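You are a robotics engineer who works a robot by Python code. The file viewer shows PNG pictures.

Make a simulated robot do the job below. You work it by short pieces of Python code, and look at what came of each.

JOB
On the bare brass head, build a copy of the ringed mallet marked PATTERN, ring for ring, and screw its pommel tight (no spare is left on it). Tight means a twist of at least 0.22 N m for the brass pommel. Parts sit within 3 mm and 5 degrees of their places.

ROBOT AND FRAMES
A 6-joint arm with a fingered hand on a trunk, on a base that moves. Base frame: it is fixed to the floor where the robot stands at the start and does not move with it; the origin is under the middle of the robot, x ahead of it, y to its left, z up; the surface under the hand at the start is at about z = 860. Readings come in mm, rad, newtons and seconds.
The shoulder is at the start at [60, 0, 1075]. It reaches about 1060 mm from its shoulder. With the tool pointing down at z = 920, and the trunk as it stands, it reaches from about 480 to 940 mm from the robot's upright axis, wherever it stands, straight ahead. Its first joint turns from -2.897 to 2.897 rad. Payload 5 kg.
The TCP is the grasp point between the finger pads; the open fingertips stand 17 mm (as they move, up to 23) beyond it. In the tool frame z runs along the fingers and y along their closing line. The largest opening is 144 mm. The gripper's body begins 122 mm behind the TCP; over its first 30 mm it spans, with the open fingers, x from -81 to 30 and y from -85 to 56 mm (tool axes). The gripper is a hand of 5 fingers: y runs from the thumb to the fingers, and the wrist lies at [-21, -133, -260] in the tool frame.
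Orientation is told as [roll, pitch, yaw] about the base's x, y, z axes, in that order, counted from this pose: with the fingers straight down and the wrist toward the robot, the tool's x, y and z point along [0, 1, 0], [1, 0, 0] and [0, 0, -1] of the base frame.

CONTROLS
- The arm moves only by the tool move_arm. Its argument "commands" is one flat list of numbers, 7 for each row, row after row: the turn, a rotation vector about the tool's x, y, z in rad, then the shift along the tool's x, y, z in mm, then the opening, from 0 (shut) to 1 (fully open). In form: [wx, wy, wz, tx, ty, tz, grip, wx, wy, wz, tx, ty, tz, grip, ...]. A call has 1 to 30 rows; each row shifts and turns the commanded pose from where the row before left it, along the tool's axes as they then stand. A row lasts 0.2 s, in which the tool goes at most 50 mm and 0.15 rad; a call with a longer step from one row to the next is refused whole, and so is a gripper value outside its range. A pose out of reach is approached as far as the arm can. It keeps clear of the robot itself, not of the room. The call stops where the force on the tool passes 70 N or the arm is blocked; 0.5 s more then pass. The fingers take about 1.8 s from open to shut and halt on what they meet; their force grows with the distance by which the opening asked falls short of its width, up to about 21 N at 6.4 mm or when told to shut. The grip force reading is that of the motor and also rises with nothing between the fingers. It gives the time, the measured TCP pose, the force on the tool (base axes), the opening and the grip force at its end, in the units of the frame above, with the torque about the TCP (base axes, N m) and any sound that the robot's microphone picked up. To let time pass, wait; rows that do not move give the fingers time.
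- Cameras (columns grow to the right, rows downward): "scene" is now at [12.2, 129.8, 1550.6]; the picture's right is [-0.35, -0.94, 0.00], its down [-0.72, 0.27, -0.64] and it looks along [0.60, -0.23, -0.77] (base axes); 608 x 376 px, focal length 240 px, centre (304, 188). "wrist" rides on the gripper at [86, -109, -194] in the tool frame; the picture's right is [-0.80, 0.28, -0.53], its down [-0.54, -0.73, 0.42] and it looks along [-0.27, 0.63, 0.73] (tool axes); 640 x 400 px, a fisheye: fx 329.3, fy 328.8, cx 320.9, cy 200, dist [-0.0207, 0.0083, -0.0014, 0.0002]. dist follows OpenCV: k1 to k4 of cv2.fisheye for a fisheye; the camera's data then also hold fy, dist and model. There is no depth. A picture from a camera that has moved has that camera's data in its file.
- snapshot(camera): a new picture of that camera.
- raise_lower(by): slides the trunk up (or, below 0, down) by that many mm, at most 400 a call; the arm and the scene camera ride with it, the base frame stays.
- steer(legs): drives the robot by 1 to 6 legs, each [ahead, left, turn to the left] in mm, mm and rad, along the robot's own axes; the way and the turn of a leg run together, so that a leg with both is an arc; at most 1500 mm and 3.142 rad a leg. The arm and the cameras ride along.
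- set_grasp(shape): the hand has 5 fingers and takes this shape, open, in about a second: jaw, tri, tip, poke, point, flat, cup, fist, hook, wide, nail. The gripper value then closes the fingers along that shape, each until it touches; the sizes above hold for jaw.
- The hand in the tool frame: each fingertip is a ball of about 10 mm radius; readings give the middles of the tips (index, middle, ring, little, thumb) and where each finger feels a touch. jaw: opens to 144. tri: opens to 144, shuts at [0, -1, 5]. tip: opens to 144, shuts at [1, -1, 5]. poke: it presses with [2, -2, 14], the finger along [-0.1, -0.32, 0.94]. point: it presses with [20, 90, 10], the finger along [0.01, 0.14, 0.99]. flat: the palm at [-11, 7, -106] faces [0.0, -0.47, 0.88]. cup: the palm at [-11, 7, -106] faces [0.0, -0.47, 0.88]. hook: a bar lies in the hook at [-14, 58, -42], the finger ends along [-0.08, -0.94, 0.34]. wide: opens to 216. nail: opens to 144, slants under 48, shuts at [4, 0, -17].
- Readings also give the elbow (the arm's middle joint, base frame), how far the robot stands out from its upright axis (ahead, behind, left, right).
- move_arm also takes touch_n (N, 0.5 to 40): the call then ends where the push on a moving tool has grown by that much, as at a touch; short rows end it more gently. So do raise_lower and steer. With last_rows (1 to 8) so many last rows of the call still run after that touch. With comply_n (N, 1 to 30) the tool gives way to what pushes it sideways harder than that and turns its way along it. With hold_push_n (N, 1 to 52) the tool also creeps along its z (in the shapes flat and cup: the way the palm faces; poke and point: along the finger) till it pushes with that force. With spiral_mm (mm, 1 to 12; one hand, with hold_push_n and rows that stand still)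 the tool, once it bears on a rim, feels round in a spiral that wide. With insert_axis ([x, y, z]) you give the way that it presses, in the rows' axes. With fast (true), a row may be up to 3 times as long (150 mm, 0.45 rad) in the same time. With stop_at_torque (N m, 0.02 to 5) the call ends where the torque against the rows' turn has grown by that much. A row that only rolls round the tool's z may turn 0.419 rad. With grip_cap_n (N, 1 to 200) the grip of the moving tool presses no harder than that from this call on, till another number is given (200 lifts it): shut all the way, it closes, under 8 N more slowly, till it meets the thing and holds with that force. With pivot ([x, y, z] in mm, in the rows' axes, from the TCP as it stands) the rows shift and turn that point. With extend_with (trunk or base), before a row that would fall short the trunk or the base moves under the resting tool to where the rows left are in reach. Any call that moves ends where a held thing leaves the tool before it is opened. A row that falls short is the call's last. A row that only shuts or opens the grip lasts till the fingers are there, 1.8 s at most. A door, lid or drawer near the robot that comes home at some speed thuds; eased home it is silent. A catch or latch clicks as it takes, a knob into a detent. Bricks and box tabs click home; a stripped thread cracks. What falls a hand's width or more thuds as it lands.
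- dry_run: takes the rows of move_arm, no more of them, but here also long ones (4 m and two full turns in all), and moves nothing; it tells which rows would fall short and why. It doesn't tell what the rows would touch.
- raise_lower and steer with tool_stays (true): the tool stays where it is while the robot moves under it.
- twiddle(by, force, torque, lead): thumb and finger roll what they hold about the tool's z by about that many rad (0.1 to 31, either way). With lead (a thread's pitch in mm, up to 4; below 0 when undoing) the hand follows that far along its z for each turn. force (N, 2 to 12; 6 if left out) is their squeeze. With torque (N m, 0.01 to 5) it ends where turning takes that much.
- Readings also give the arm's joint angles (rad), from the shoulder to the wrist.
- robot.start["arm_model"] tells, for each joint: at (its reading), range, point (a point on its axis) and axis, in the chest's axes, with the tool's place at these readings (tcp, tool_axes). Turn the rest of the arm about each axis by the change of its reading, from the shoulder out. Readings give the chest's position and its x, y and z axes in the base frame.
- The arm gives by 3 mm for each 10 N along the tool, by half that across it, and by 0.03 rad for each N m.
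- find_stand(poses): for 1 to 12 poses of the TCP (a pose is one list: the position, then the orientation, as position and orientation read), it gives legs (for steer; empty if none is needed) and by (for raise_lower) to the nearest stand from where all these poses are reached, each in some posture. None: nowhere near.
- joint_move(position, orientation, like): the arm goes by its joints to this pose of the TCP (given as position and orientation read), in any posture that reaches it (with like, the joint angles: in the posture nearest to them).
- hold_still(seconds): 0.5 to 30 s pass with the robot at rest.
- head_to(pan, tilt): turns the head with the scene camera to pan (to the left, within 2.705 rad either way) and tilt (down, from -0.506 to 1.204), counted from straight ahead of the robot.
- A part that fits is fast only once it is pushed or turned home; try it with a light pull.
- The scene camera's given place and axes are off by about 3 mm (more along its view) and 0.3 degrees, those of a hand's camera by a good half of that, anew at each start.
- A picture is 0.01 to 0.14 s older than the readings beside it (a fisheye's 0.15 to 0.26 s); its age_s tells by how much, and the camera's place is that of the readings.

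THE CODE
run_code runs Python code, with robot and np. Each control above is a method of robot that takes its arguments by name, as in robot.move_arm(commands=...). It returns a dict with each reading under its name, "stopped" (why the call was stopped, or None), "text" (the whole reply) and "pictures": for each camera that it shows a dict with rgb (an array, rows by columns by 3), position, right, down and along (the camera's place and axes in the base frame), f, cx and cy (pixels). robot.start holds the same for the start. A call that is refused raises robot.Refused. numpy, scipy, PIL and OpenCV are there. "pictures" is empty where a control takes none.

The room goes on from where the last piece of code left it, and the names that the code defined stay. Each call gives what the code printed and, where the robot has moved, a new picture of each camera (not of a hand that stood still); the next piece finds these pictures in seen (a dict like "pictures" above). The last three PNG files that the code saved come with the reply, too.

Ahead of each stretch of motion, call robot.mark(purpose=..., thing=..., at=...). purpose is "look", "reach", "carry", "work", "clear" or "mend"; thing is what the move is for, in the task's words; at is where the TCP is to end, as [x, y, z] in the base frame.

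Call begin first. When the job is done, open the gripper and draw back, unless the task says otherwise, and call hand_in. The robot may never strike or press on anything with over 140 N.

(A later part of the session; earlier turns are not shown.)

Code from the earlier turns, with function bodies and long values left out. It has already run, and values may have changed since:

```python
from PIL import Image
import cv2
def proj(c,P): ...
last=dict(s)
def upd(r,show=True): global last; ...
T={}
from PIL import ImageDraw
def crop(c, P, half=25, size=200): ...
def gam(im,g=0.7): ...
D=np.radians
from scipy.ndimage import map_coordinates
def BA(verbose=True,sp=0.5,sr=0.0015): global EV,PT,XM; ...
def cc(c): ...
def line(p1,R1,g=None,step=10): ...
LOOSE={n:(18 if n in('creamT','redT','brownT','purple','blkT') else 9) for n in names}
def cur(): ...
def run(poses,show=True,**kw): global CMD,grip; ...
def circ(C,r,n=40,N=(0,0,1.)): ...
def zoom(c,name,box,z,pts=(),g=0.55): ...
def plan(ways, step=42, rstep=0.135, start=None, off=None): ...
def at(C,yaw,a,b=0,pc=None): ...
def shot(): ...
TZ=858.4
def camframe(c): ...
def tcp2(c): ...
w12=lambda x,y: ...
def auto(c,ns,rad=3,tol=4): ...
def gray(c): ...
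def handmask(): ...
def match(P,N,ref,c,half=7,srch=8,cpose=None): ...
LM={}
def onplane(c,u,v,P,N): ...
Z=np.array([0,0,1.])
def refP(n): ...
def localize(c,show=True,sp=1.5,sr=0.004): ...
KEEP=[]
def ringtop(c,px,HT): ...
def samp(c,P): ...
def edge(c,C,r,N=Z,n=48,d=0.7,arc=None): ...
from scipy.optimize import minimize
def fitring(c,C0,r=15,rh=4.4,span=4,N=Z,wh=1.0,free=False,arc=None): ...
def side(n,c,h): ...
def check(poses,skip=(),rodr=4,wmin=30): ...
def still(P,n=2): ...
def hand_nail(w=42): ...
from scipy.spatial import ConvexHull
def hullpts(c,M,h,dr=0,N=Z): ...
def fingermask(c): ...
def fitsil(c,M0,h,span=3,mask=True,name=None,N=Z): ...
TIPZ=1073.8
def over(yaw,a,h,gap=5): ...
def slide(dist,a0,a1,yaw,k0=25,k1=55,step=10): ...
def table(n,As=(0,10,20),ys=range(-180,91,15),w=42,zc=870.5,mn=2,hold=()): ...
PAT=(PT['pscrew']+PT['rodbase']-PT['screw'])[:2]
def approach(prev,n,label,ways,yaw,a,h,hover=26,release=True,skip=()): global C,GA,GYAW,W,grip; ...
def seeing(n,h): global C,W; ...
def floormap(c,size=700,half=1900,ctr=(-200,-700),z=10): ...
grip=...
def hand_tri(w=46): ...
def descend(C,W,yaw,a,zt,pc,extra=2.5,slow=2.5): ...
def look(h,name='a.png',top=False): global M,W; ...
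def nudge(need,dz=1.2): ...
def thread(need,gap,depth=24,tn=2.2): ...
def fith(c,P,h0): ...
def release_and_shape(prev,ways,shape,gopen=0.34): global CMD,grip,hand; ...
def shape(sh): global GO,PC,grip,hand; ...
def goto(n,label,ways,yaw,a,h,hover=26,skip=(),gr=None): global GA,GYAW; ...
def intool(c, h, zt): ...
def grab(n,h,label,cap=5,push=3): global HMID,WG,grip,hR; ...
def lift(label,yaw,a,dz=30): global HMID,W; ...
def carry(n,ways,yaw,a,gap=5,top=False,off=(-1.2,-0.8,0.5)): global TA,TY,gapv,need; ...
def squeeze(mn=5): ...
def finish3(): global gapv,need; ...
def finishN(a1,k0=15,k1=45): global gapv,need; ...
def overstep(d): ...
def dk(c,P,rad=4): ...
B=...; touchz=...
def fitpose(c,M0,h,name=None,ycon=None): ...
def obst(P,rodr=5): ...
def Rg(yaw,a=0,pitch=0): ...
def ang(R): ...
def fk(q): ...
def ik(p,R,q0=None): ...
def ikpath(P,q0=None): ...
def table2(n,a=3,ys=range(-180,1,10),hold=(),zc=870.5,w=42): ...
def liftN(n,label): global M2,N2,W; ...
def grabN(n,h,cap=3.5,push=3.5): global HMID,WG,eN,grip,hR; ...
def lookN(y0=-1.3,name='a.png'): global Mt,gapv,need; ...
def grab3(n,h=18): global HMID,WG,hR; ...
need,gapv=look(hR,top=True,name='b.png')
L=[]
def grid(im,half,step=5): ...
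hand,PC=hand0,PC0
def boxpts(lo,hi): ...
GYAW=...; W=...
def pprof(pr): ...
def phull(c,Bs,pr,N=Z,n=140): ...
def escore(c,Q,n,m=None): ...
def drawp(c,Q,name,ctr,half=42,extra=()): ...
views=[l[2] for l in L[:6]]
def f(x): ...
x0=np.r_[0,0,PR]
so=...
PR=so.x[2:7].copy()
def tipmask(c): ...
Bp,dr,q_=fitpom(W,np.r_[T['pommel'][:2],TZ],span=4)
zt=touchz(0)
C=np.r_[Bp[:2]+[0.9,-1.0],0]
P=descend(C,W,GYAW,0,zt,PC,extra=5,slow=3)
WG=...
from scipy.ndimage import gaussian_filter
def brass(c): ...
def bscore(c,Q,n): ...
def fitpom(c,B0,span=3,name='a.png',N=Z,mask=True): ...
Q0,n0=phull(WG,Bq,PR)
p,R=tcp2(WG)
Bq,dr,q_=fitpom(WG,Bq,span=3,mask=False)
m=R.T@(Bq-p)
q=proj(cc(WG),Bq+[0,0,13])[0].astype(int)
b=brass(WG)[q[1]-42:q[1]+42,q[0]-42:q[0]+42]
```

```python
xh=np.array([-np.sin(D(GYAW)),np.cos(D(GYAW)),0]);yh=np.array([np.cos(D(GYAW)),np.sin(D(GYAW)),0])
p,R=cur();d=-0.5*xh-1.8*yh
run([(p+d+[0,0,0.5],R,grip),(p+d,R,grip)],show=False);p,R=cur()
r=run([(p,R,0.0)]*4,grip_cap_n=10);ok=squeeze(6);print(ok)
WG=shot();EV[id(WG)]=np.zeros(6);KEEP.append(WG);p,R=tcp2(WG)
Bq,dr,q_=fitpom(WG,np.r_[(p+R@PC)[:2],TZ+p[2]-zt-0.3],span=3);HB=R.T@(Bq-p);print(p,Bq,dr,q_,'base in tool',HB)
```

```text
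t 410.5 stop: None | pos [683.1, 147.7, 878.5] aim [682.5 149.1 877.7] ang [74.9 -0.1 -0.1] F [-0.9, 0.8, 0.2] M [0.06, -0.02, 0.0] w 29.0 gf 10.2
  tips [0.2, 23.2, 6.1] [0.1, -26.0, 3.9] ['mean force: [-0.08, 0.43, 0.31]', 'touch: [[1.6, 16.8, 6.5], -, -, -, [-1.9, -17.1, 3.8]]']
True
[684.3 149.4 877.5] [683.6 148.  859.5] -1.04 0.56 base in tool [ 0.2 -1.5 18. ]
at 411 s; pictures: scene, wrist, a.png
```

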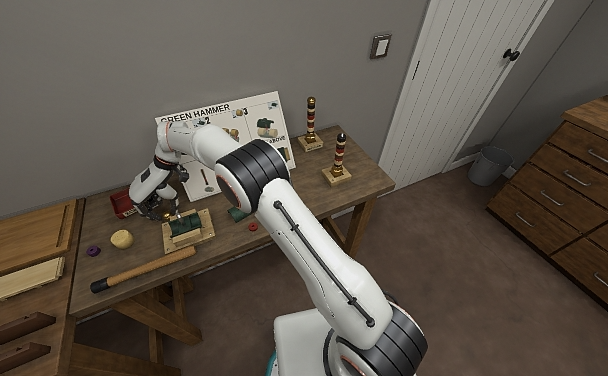

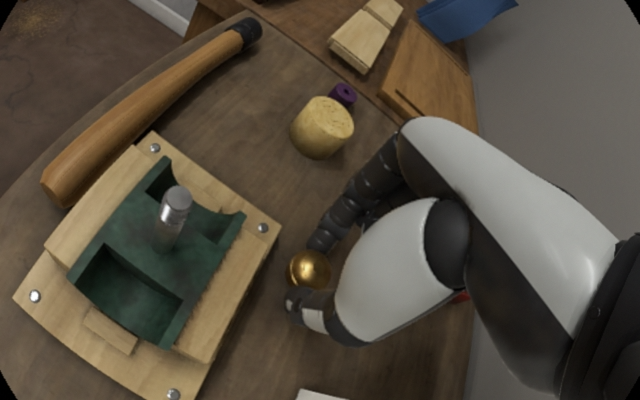

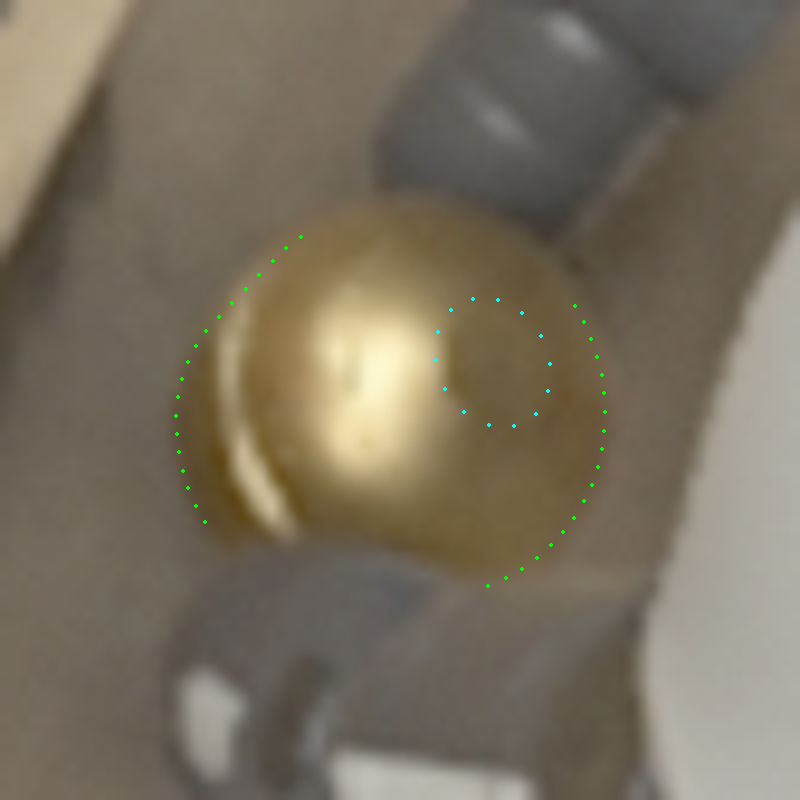

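```python
robot.mark(purpose='carry',thing='brass pommel',at=[408,-418,1092.])
p,R=cur();P=[(p+[0,0,k],R,0.) for k in (3,10,20,32,42)]
if check(P,skip=('_pommel',),wmin=29):
    r=run(P);W=shot();EV[id(W)]=np.zeros(6);KEEP.append(W);p,R=tcp2(W)
    Bq,dr,q_=fitpom(W,p+R@HB,span=2,name='b.png');print('base in tool',R.T@(Bq-p),dr,q_)
    Image.fromarray(np.hstack([np.array(Image.fromarray(gam(c_['rgb'],0.55)).crop((270,232,350,312)).resize((720,720),Image.BICUBIC)) for c_ in (WG,W)])).save('a.png')
```

```text
5 rows 21crad 21crad 21crad 24crad 30crad | every row is in reach
t 411.9 stop: None | pos [685.1, 147.5, 919.4] aim [682.5 149.1 919.7] ang [74.9 -0.1  0.1] F [0.7, 0.0, -1.0] M [-0.02, 0.03, 0.02] w 28.8 gf 9.8
  tips [0.2, 23.2, 6.1] [0.1, -26.0, 3.9] ['touch: [[1.4, 16.6, 5.2], -, -, -, [-2.1, -17.4, 4.6]]']
base in tool [ 0.1 -1.3 18. ] -1.13 0.54
at 412 s; pictures: scene, wrist, b.png, a.png
```

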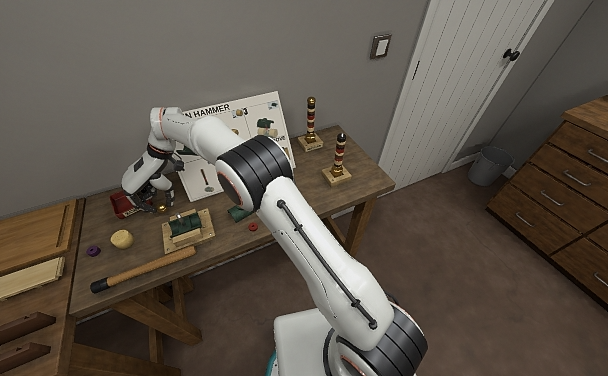

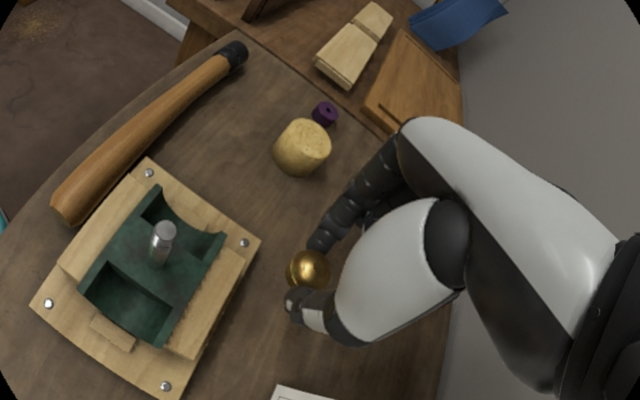

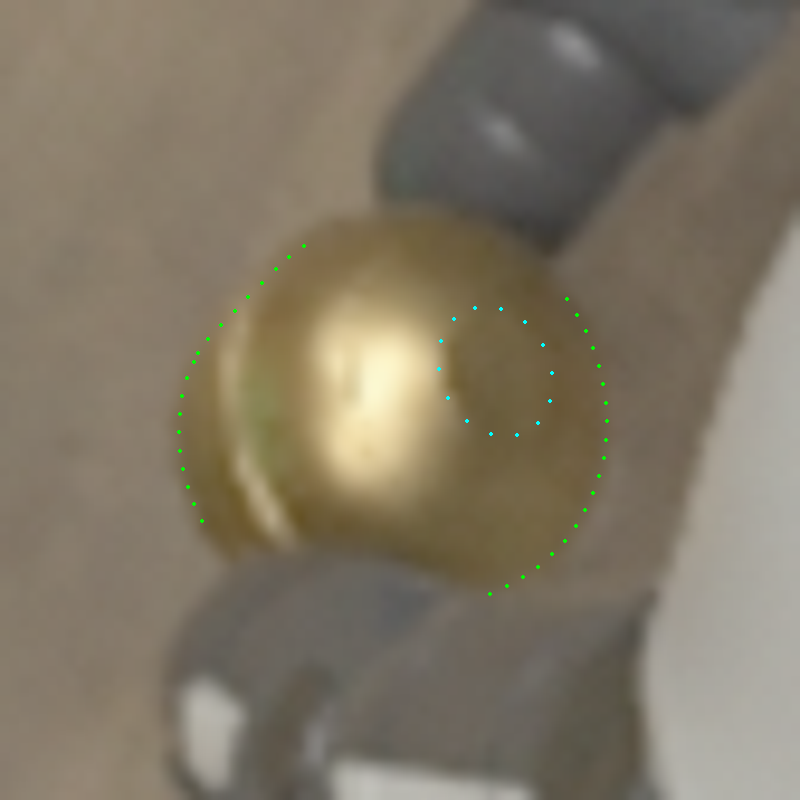

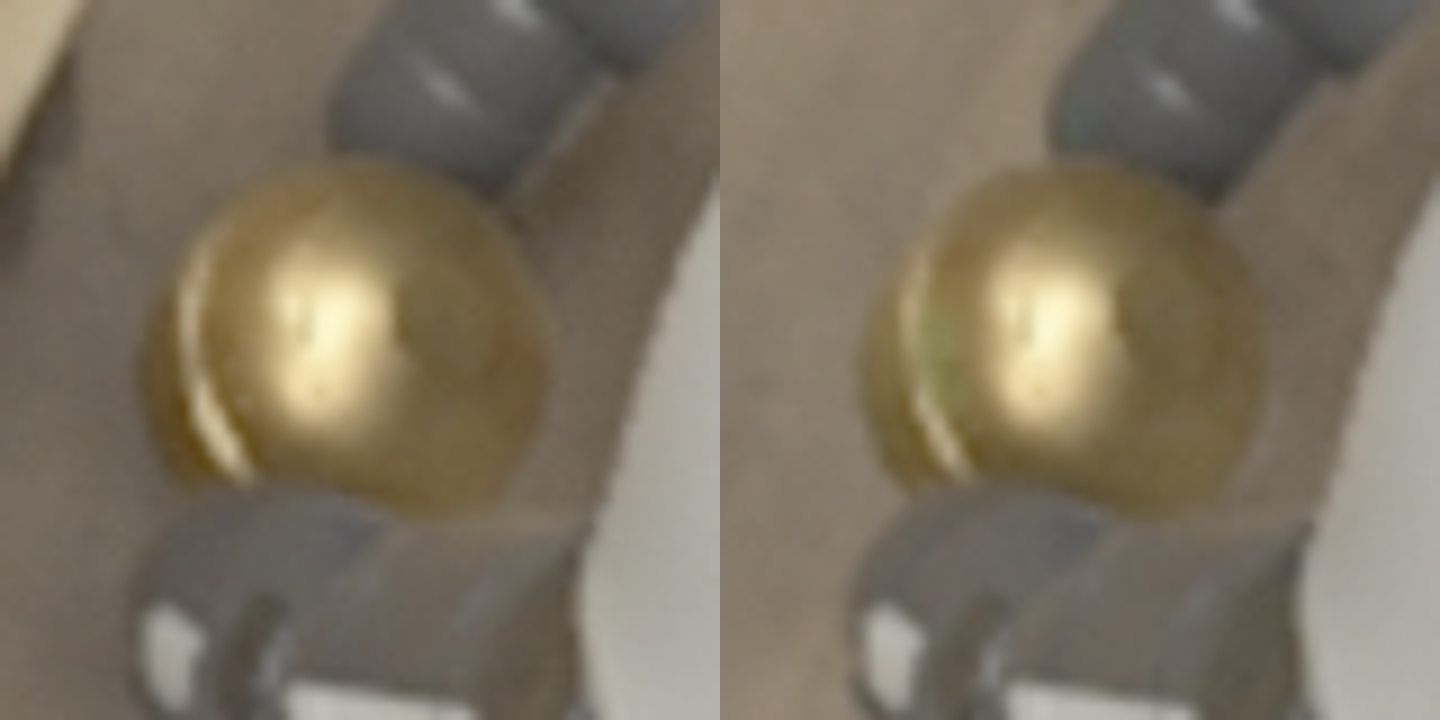

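```python
HB=np.array([0.15,-1.4,18.0]);LOOSE.pop('pommel',None);LM.pop('pommel',None)
AXT=np.array([408.7,-417.8]);TY=-38
e=np.r_[AXT,TIPZ+5]-Rg(D(TY),0)@HB;off=np.array([-0.3,0.8,0.])
p,R=cur()
P=plan([(p[0]-2,p[1]-3,965,73,0,0,0),(*B(586,310,1030),60,0,0,0),(*B(535,120,1090),26,0,0,0),(*B(507,-130,1124),-18,0,0,0),(e[0]+1,e[1]+6,e[2]+17,TY+1,0,0,0),(e[0],e[1],e[2]+5,TY,0,0,0)],step=40,rstep=0.125,off=off)
P.append((e+off,P[-1][1],0.0))
def lookP(name='a.png'):
    global W,need,gapv,Bq
    W=shot();localize(W,show=False);p,R=tcp2(W);Bq,dr,q_=fitpom(W,p+R@HB,span=2,name=name);m=R.T@(Bq-p);B2=p+R@HB
    need=AXT-(Bq[:2]+B2[:2])/2;gapv=Bq[2]-TIPZ
    print('base',Bq,dr,q_,'in tool',m,'by hand',B2,'tcp',p,ang(R).round(2).tolist(),'NEED',need.round(2).tolist(),'gap',round(gapv,1),'cmd',cur()[0])
if len(P)<=28 and check(P,wmin=29):
    r=run(still(P,2))
    if r['gripper_force']>4:
        lookP()
        Image.fromarray(np.hstack([np.array(Image.fromarray(gam(c_['rgb'],0.55)).crop((260,232,350,322)).resize((720,720),Image.BICUBIC)) for c_ in (WG,W)])).save('b.png')
```

```text
20 rows 34crad 55crad 76grod 83grod 97grod 109grod 129grod 154boar 167boar 180boar 189boar 194bb 172stac 143rod 116rod 85stac 52rod 31rod 20rod 16rod | every row is in reach
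t 417.0 stop: None | pos [408.7, -417.1, 1097.7] aim [ 409.4 -418.  1096.8] ang [-38.   -0.1  -0.2] F [-0.1, 0.9, -1.7] M [0.02, 0.04, 0.0] w 28.7 gf 10.3
  tips [0.2, 23.2, 6.1] [-0.5, -24.7, 4.4] ['mean force: [0.19, 0.0, -1.29]', 'touch: [[2.0, 16.2, 4.1], -, -, -, [-2.2, -17.8, 3.4]]']
base [ 407.3 -417.4 1079. ] -1.09 0.47 in tool [-0.3 -2.6 18. ] by hand [ 408.5 -417.8 1079. ] tcp [ 409.6 -418.8 1096.9] [-37.9, -0.02, 0.16] NEED [0.79, -0.21] gap 5.2 cmd [ 409.4 -418.  1096.8]
at 417 s; pictures: scene, wrist, a.png, b.png
```

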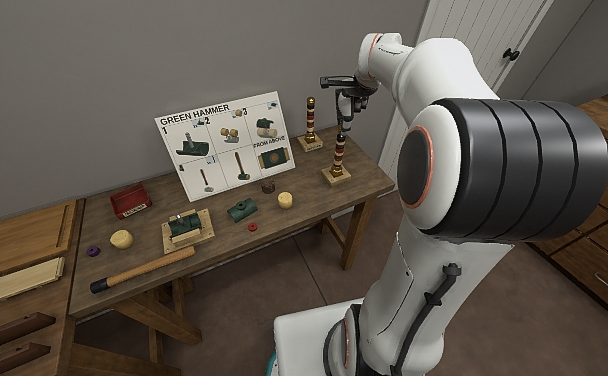

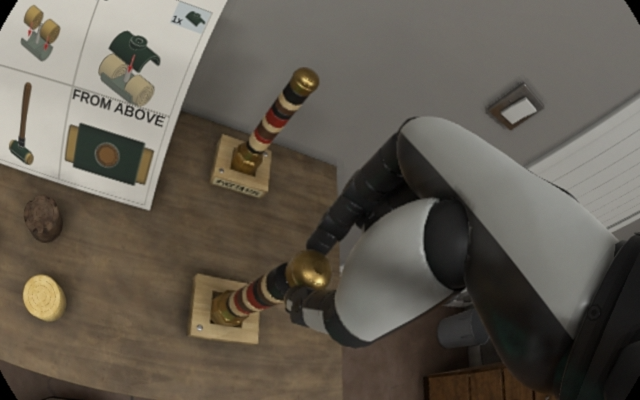

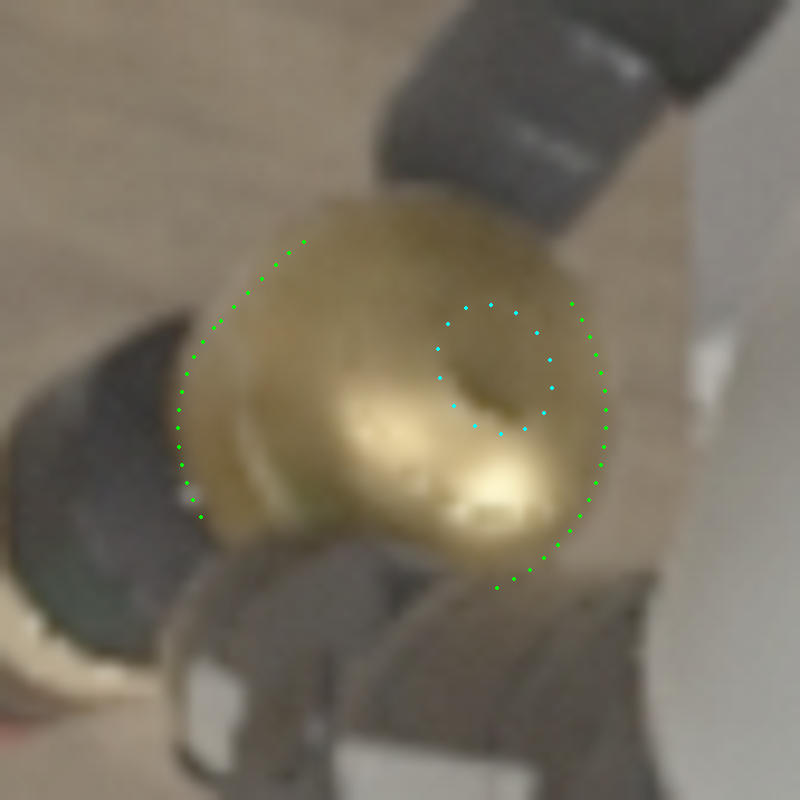

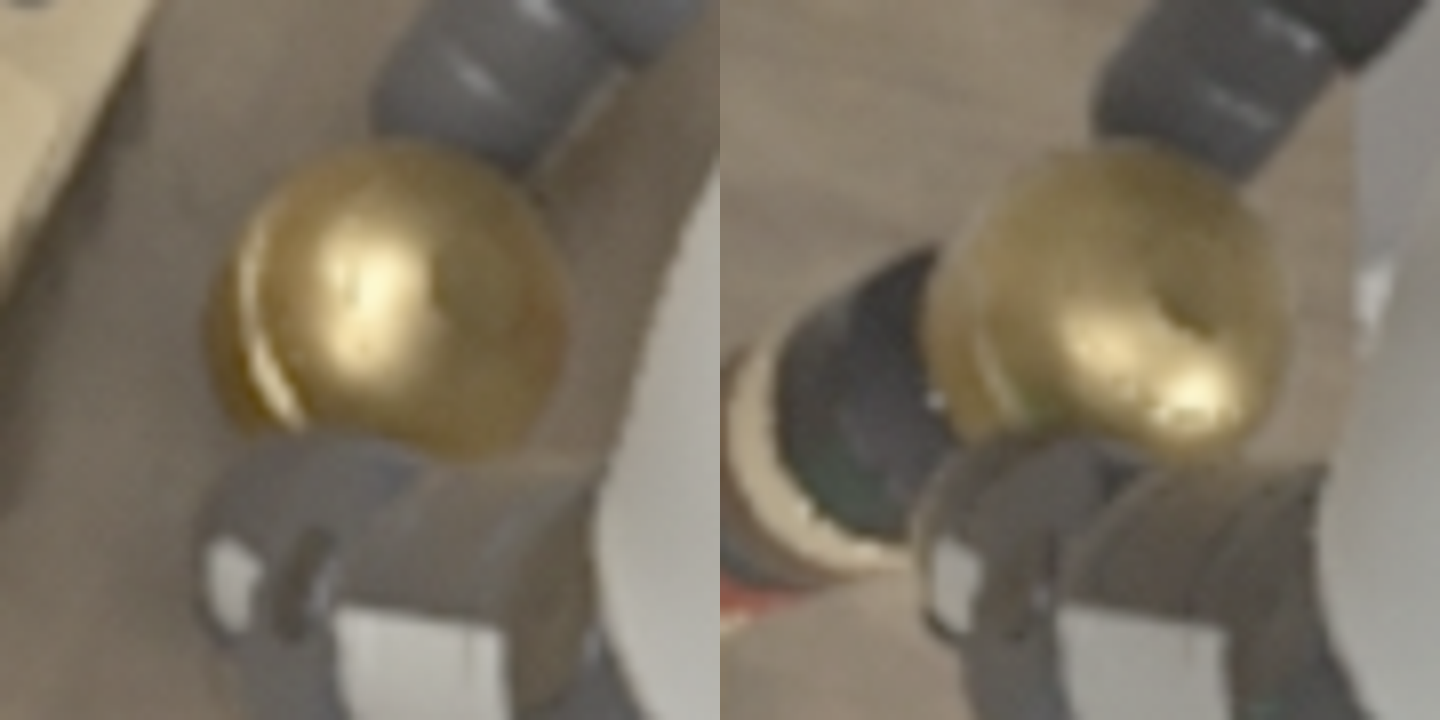

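```python
def lookP(name='a.png'):
    global W,need,gapv,Bq
    W=shot();localize(W,show=False);p,R=tcp2(W);Bq,dr,q_=fitpom(W,p+R@HB,span=2,name=name);m=R.T@(Bq-p);B2=p+R@HB
    need=AXT-B2[:2];gapv=B2[2]-TIPZ
    print('base',Bq,dr,q_,'in tool',m,'by hand',B2,'tcp',p,ang(R).round(2).tolist(),'NEED',need.round(2).tolist(),'gap',round(gapv,1),'cmd',cur()[0])
    Image.fromarray(np.hstack([np.array(Image.fromarray(gam(c_['rgb'],0.55)).crop((260,232,350,322)).resize((720,720),Image.BICUBIC)) for c_ in (WH,W)])).save('b.png')
WH=W
p,R=cur();q=p+[0.1,0,0]
r=run([(q+[0,0,-k],R,0.) for k in [2,3.8]+list(np.arange(4.6,12,0.7))+[12.6,13.6,14.6]],touch_n=3)
lookP()
```

```text
t 420.6 stop: stopped in row 15: the force on the tool changed by as much as was asked; the commanded pose now lies on the row's line, as far along as the tool got | pos [408.4, -417.4, 1087.2] aim [ 409.5 -418.  1082.2] ang [-38.1  -0.1  -0.1] F [-0.8, 0.0, -0.2] M [-0.04, -0.01, -0.02] w 28.3 gf 9.7
  tips [0.2, 23.2, 6.1] [-0.5, -24.7, 4.4] ['touch: [[1.8, 15.7, 5.5], -, -, -, [-2.0, -17.4, 4.3]]', "stopped in row 15: the force on the tool changed by as much as was asked; the commanded pose now lies on the row's line, as far along as the tool got"]
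base [ 408.7 -416.1 1068.3] -0.07 0.47 in tool [ 0.3 -2.4 18. ] by hand [ 409.4 -416.8 1068.3] tcp [ 410.5 -417.8 1086.3] [-37.88, -0.03, 0.16] NEED [-0.72, -0.99] gap -5.5 cmd [ 409.5 -418.  1087.2]
at 421 s; pictures: scene, wrist, a.png, b.png
```

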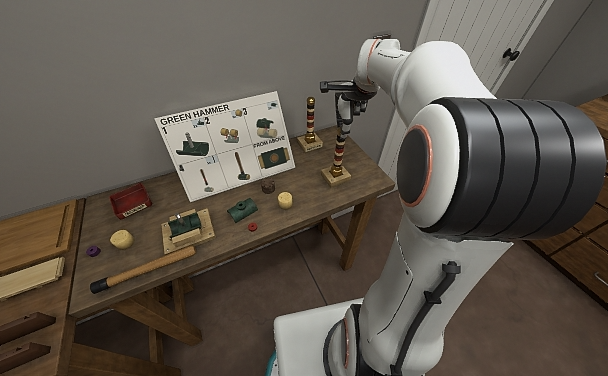

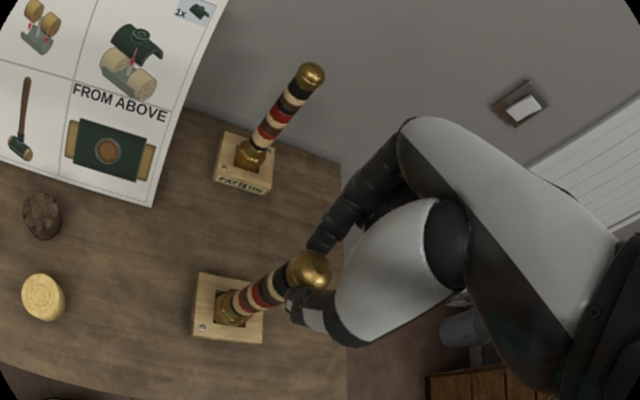

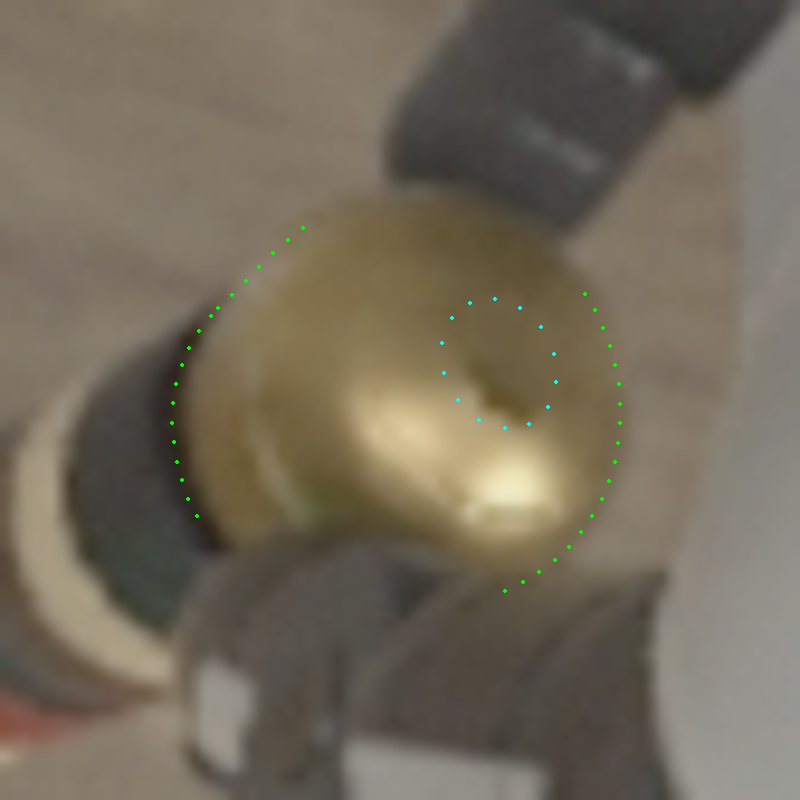

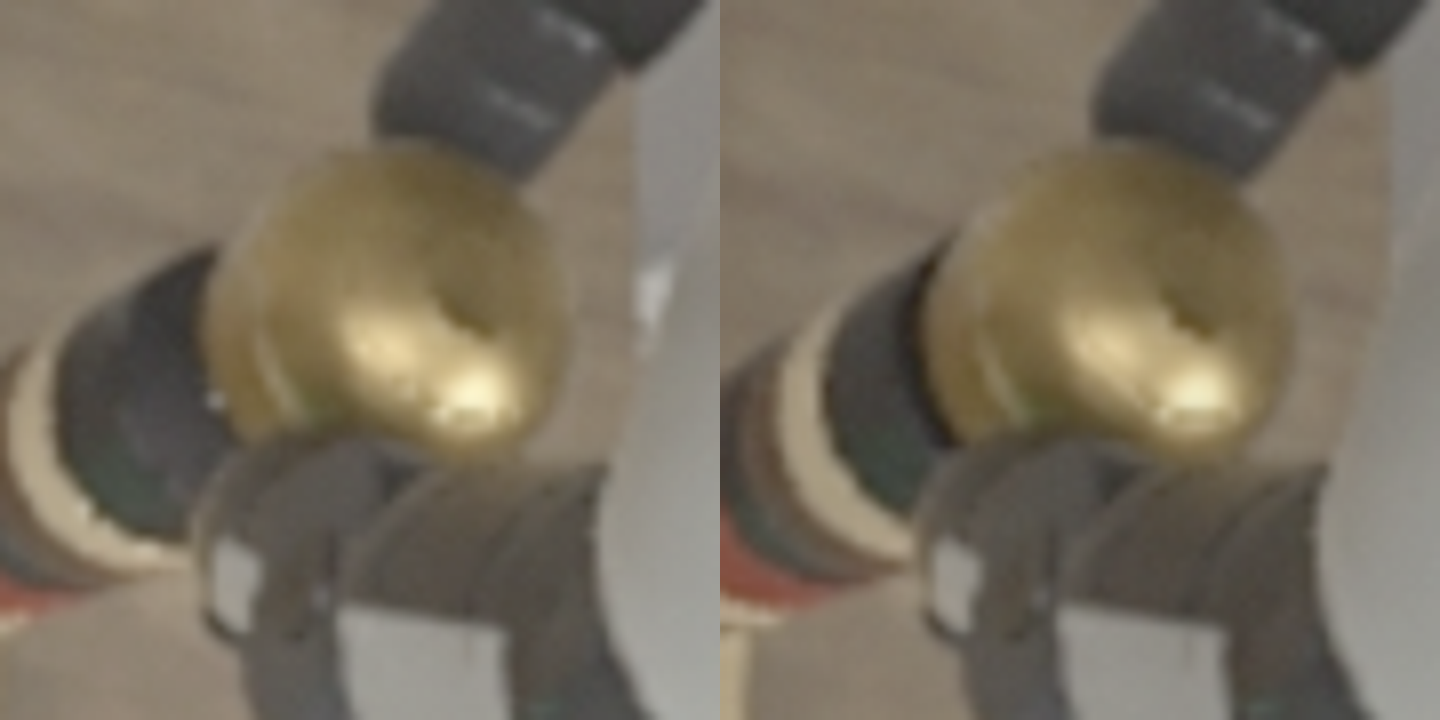

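```python
robot.mark(purpose='work',thing='brass pommel: screw it on',at=[409.,-418.,1080.])
WH=W
r=upd(robot.twiddle(by=6.3,lead=1.5,torque=0.12,force=6),False);CMD=None;print(r['text'])
lookP()
```

```text
t: 441.1
position: [409.4, -416.7, 1086.6]
orientation: [-0.004, -0.002, -0.662]
force: [-0.8, -0.4, -1.2]
torque: [0.02, -0.03, 0.02]
gripper_width: 37.0
gripper_force: 0.0
shape: tip
fingertips: [[7.0, 27.3, 5.5], [-11.8, -4.1, -72.1], [-36.6, -8.2, -82.4], [-51.6, -10.1, -92.8], [-6.7, -28.7, 4.4]]
joint angles: [0.265, 0.068, 0.0, 1.792, -0.035, 0.75, -0.456]
elbow: [14.0, -51.1, 1425.6]
trunk travel left (down, up): [-485.0, 105.0]
robot x, y, heading: [-77.3, 23.5, -0.565]
stands out: [713.0, 319.0, 319.0, 319.0]
chest position: [-77.2, 25.8, 1075.8]
chest axes: [[0.8464, -0.5326, -0.0009], [0.5326, 0.8464, -0.0001], [0.0008, -0.0004, 1.0]]
head pan, tilt: [-0.202, 0.85]
fingers rolled: 6.266
strokes: 10
base [ 408.9 -415.8 1067. ] -0.29 0.5 in tool [ 0.  -2.3 18. ] by hand [ 409.7 -416.3 1067. ] tcp [ 410.8 -417.3 1085. ] [-37.88, -0.07, 0.17] NEED [-0.98, -1.53] gap -6.8 cmd [ 409.4 -416.7 1086.6]
at 441 s; pictures: scene, wrist, a.png, b.png
```

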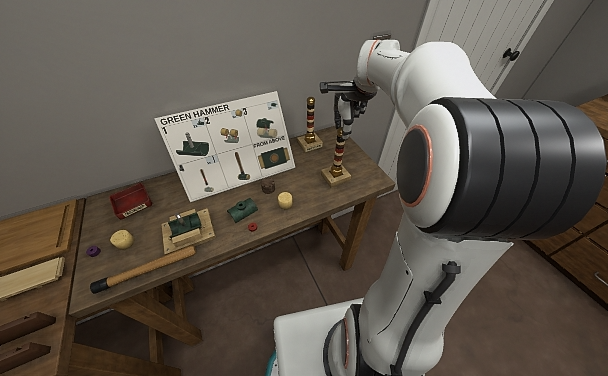

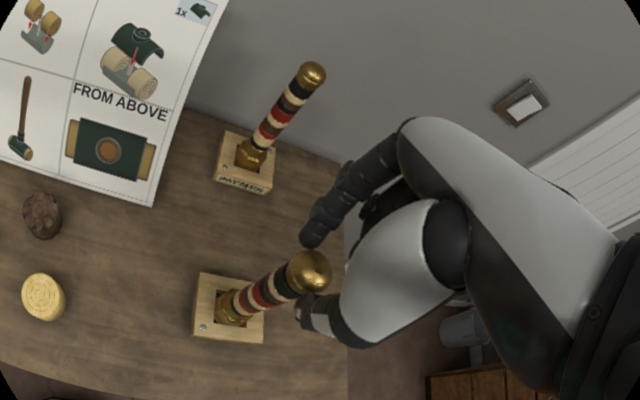

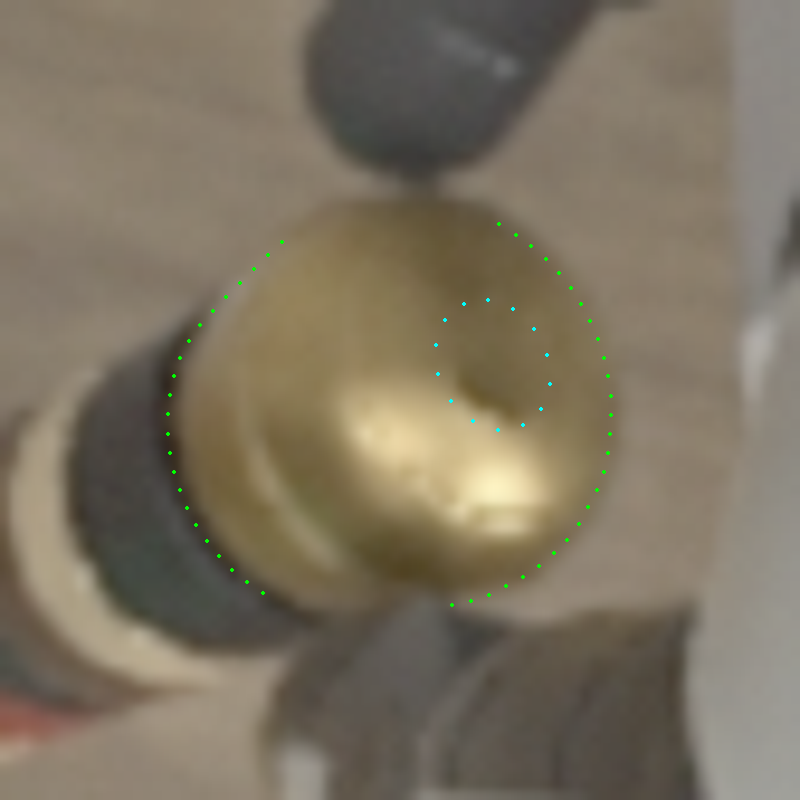

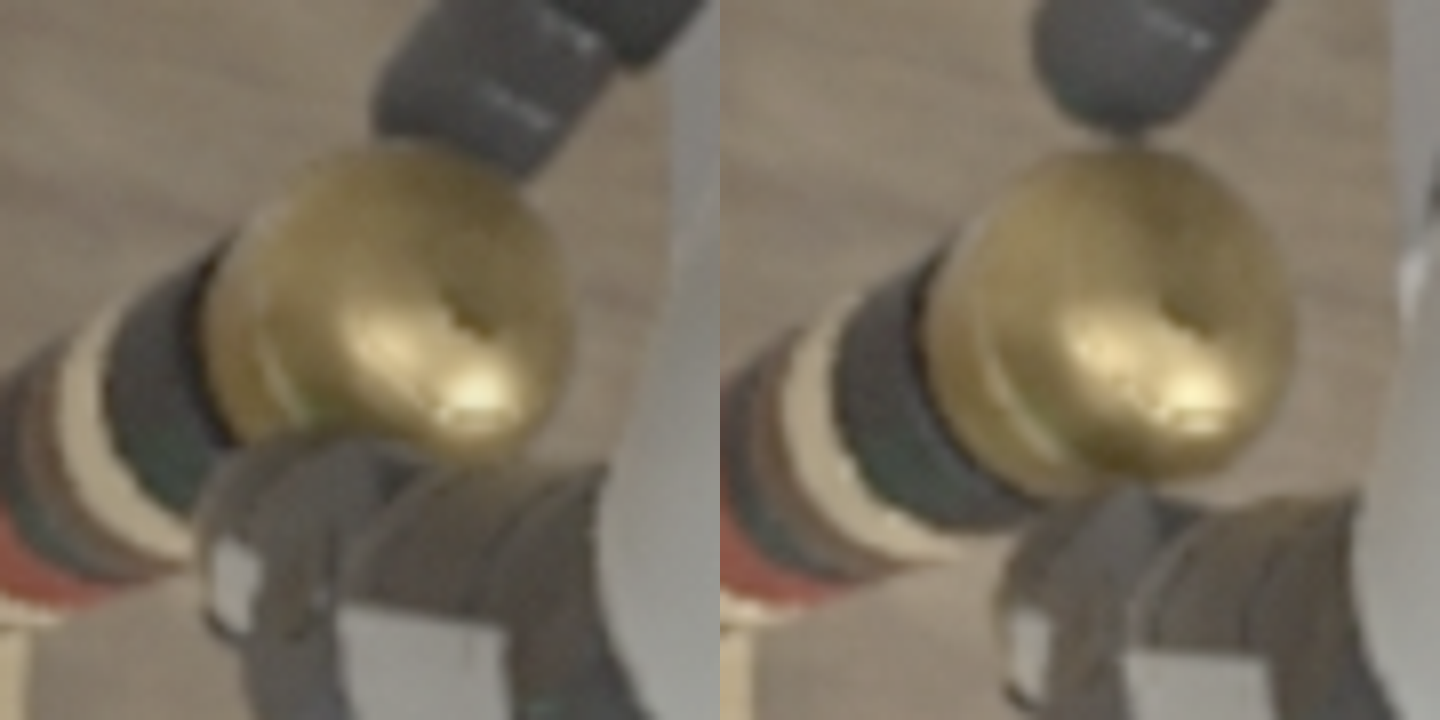

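```python
WH=W
r=upd(robot.twiddle(by=31,lead=1.25,torque=0.32,force=6),False);CMD=None;print(r['text'])
lookP()
```

```text
t: 537.9
position: [403.0, -422.6, 1080.1]
orientation: [0.016, 0.005, -0.957]
force: [0.1, -0.7, 0.8]
mean force: [-0.62, -0.25, -0.41]
torque: [0.01, 0.0, 0.0]
gripper_width: 43.8
gripper_force: 0.0
shape: tip
fingertips: [[-0.3, 31.4, 4.3], [-12.3, -5.9, -66.5], [-34.5, -9.5, -79.0], [-52.8, -11.3, -87.9], [-0.2, -31.6, 4.0]]
joint angles: [0.208, 0.056, 0.0, 1.819, -0.36, 0.742, 0.105]
elbow: [15.7, -44.8, 1427.0]
trunk travel left (down, up): [-485.0, 105.0]
robot x, y, heading: [-77.3, 23.5, -0.565]
stands out: [713.0, 319.0, 319.0, 319.0]
chest position: [-77.2, 25.8, 1075.8]
chest axes: [[0.8463, -0.5326, -0.0009], [0.5326, 0.8463, -0.0001], [0.0008, -0.0004, 1.0]]
head pan, tilt: [-0.202, 0.85]
fingers rolled: 21.328
strokes: 31
base [ 409.7 -417.8 1062.1] -1.03 0.48 in tool [ 5.1 -1.1 18. ] by hand [ 405.4 -420.4 1062.1] tcp [ 406.  -421.9 1080.1] [-54.79, 0.62, 0.66] NEED [3.3, 2.63] gap -11.7 cmd [ 403.  -422.6 1080.1]
at 538 s; pictures: scene, wrist, a.png, b.png
```

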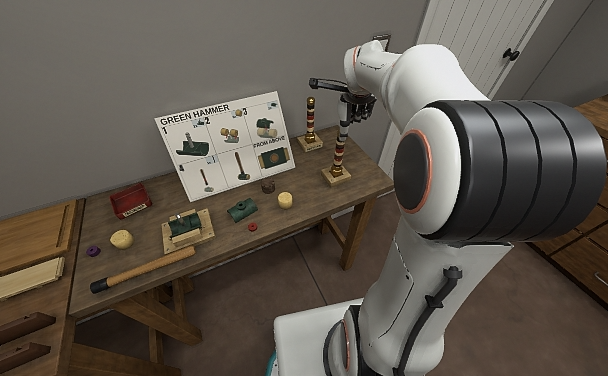

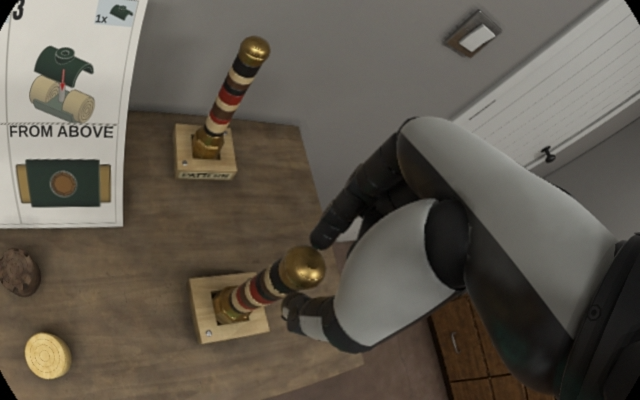

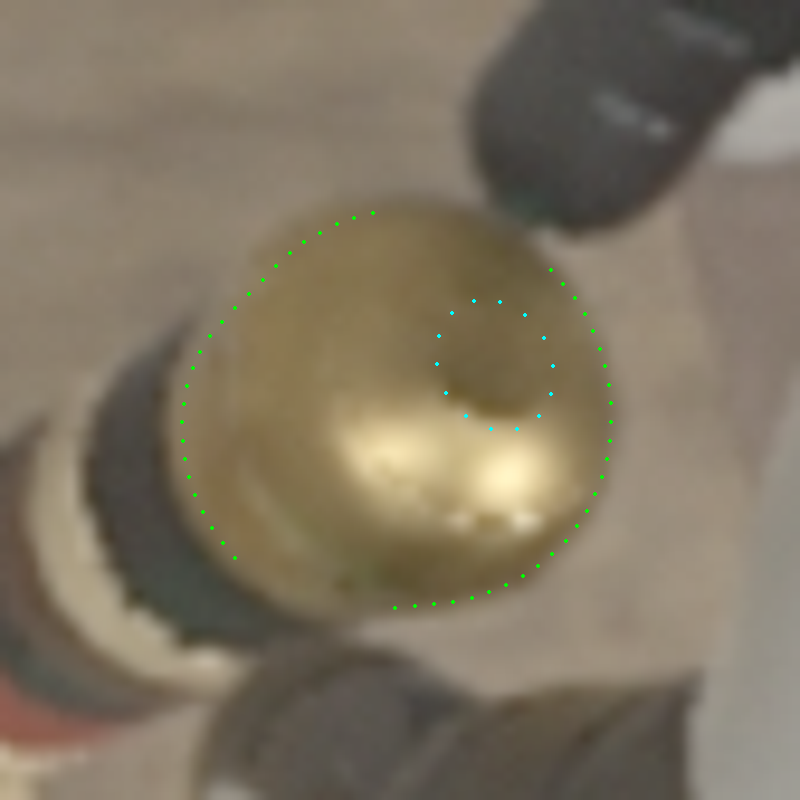

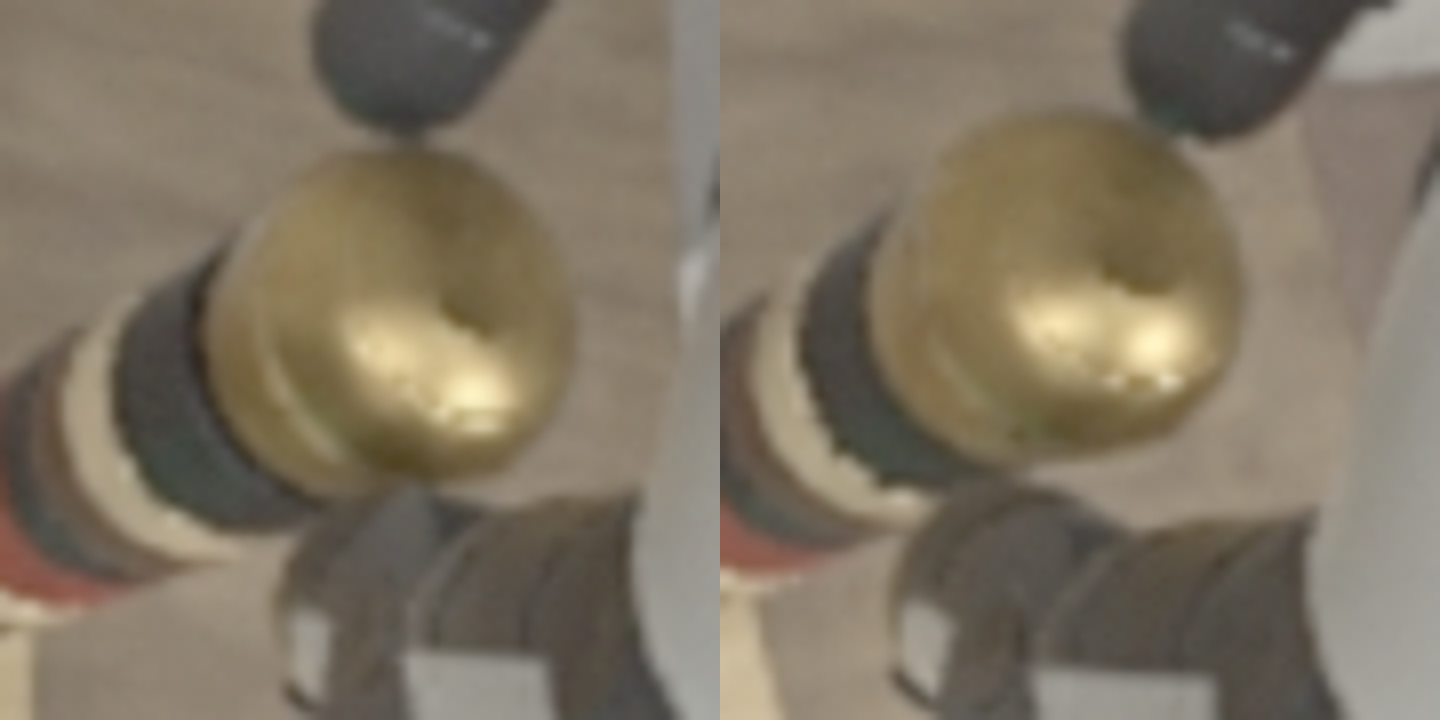

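```python
print({k:v for k,v in r.items() if k not in('text','pictures','fingertips','chest axes')})
S=robot.snapshot(camera='scene')['pictures']['scene']
ims=[gam(crop(cc(W),np.r_[409.5,-417.8,1000],(40,115),300),0.6),gam(crop(cc(W),np.r_[PAT[:2],1000],(40,115),300),0.6),gam(crop(cc(S),np.r_[409.5,-417.8,1000],(40,115),300),0.7),gam(crop(cc(S),np.r_[PAT[:2],1000],(40,115),300),0.7)]
Image.fromarray(np.hstack(ims)).save('a.png')
zoom(W,'b.png',(180,235,340,355),7,np.vstack([circ(np.r_[409.5,-417.8,z],14.4,40) for z in (1061,1043,1033.3)]))
```

```text
{'stopped': None, 't': 537.9, 'position': [403.0, -422.6, 1080.1], 'orientation': [0.016, 0.005, -0.957], 'force': [0.1, -0.7, 0.8], 'mean force': [-0.62, -0.25, -0.41], 'torque': [0.01, 0.0, 0.0], 'gripper_width': 43.8, 'gripper_force': 0.0, 'shape': 'tip', 'joint angles': [0.208, 0.056, 0.0, 1.819, -0.36, 0.742, 0.105], 'elbow': [15.7, -44.8, 1427.0], 'trunk travel left (down, up)': [-485.0, 105.0], 'robot x, y, heading': [-77.3, 23.5, -0.565], 'stands out': [713.0, 319.0, 319.0, 319.0], 'chest position': [-77.2, 25.8, 1075.8], 'head pan, tilt': [-0.202, 0.85], 'fingers rolled': 21.328, 'strokes': 31}
at 538 s; pictures: a.png, b.png
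```

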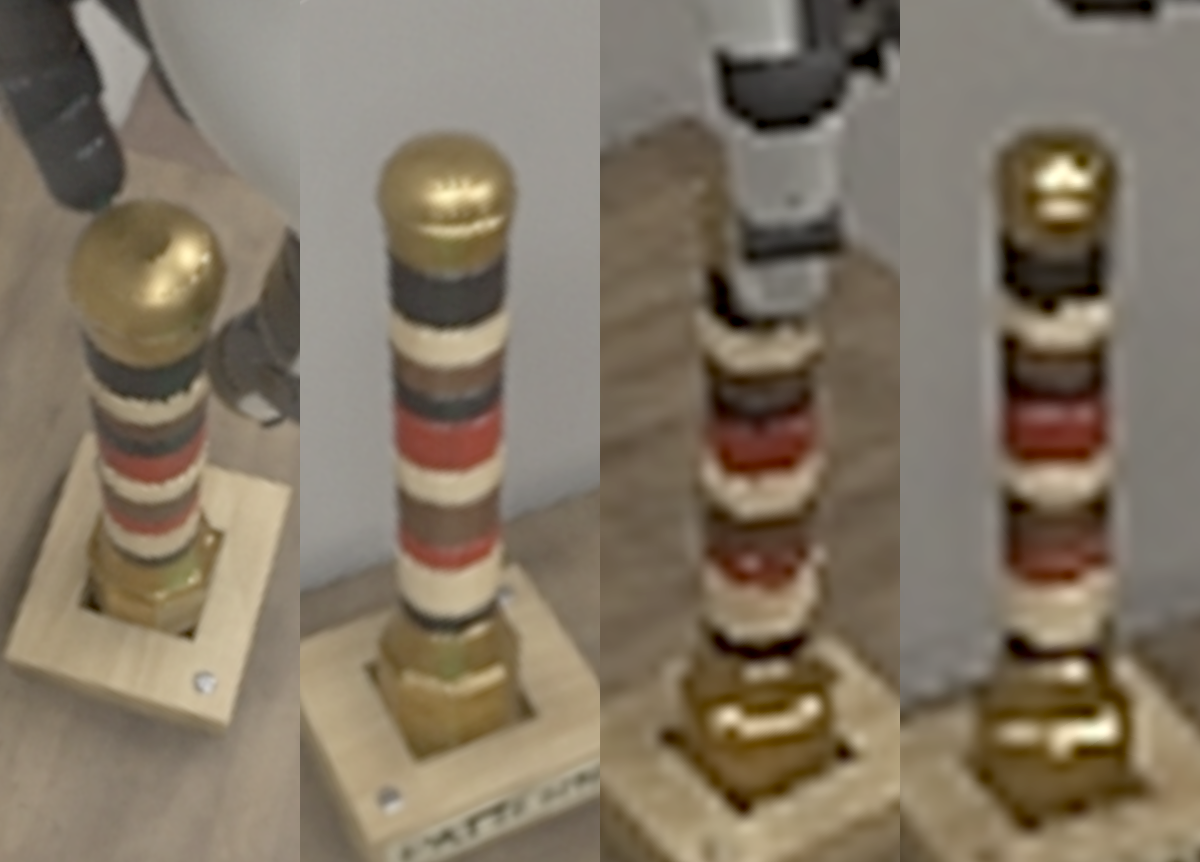

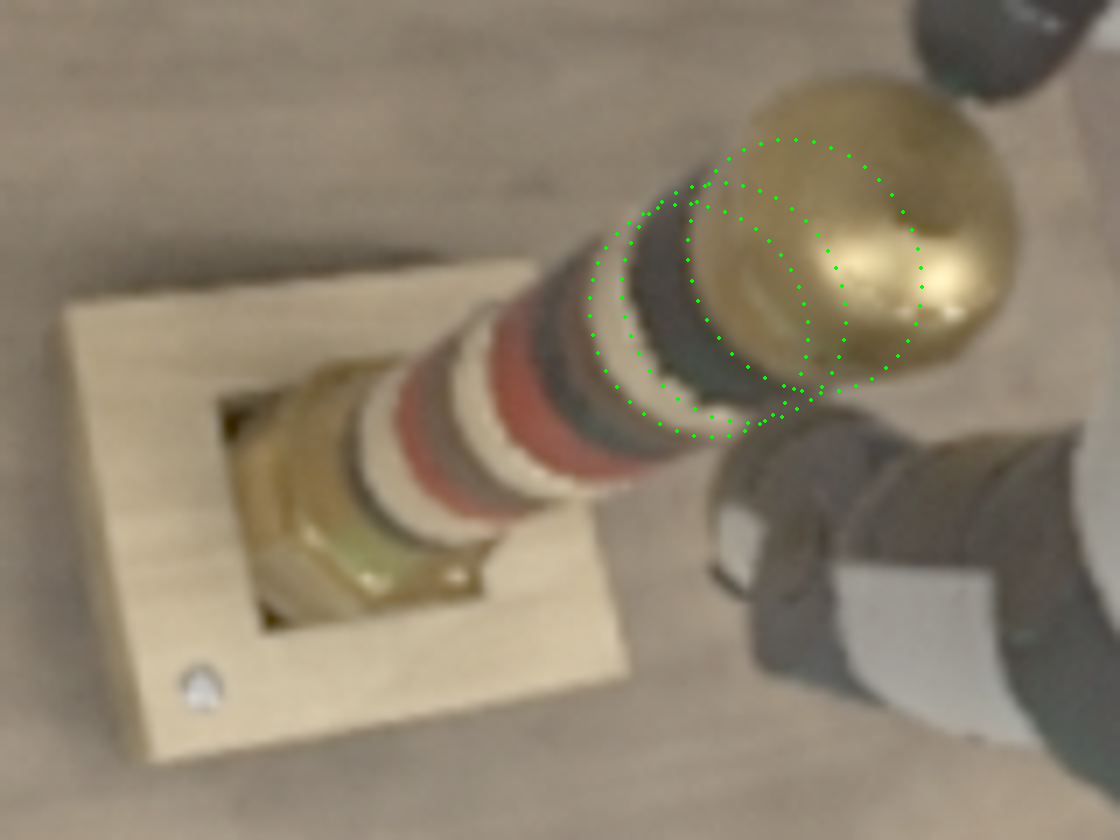

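```python
robot.mark(purpose='work',thing='brass pommel: tighten it',at=[410.,-419.,1079.5])
p,R=cur();grip=0.305;Q=Rg(D(-52),0)
r=run(still(line(p+[4.2,2.7,-0.7],Q,0.305,step=2.5),2))
WH=W;lookP()
p,R=tcp2(W);Bq,dr,q_=fitpom(W,np.r_[410,-418,1061.3],span=2,name='a.png');print(Bq,dr,'in tool',R.T@(Bq-p))
```

```text
t 539.0 stop: None | pos [409.3, -418.6, 1081.5] aim [ 407.2 -419.9 1079.4] ang [-52.   -0.1  -0.1] F [0.1, -0.1, -0.4] M [0.04, -0.01, 0.0] w 46.4 gf 0.0
  tips [0.7, 32.5, 5.2] [-0.2, -34.2, 3.7] ['mean force: [-0.03, 0.48, -0.1]']
base [ 408.9 -416.  1062.4] 0.03 0.5 in tool [ 1.1 -3.6 18. ] by hand [ 409.6 -418.3 1062.4] tcp [ 410.4 -419.5 1080.4] [-52.1, -0.18, 0.05] NEED [-0.86, 0.52] gap -11.4 cmd [ 407.2 -419.9 1079.4]
[ 408.9 -416.8 1061.3] 0.08 in tool [ 0.6 -3.  19.1]
at 539 s; pictures: scene, wrist, b.png, a.png
```

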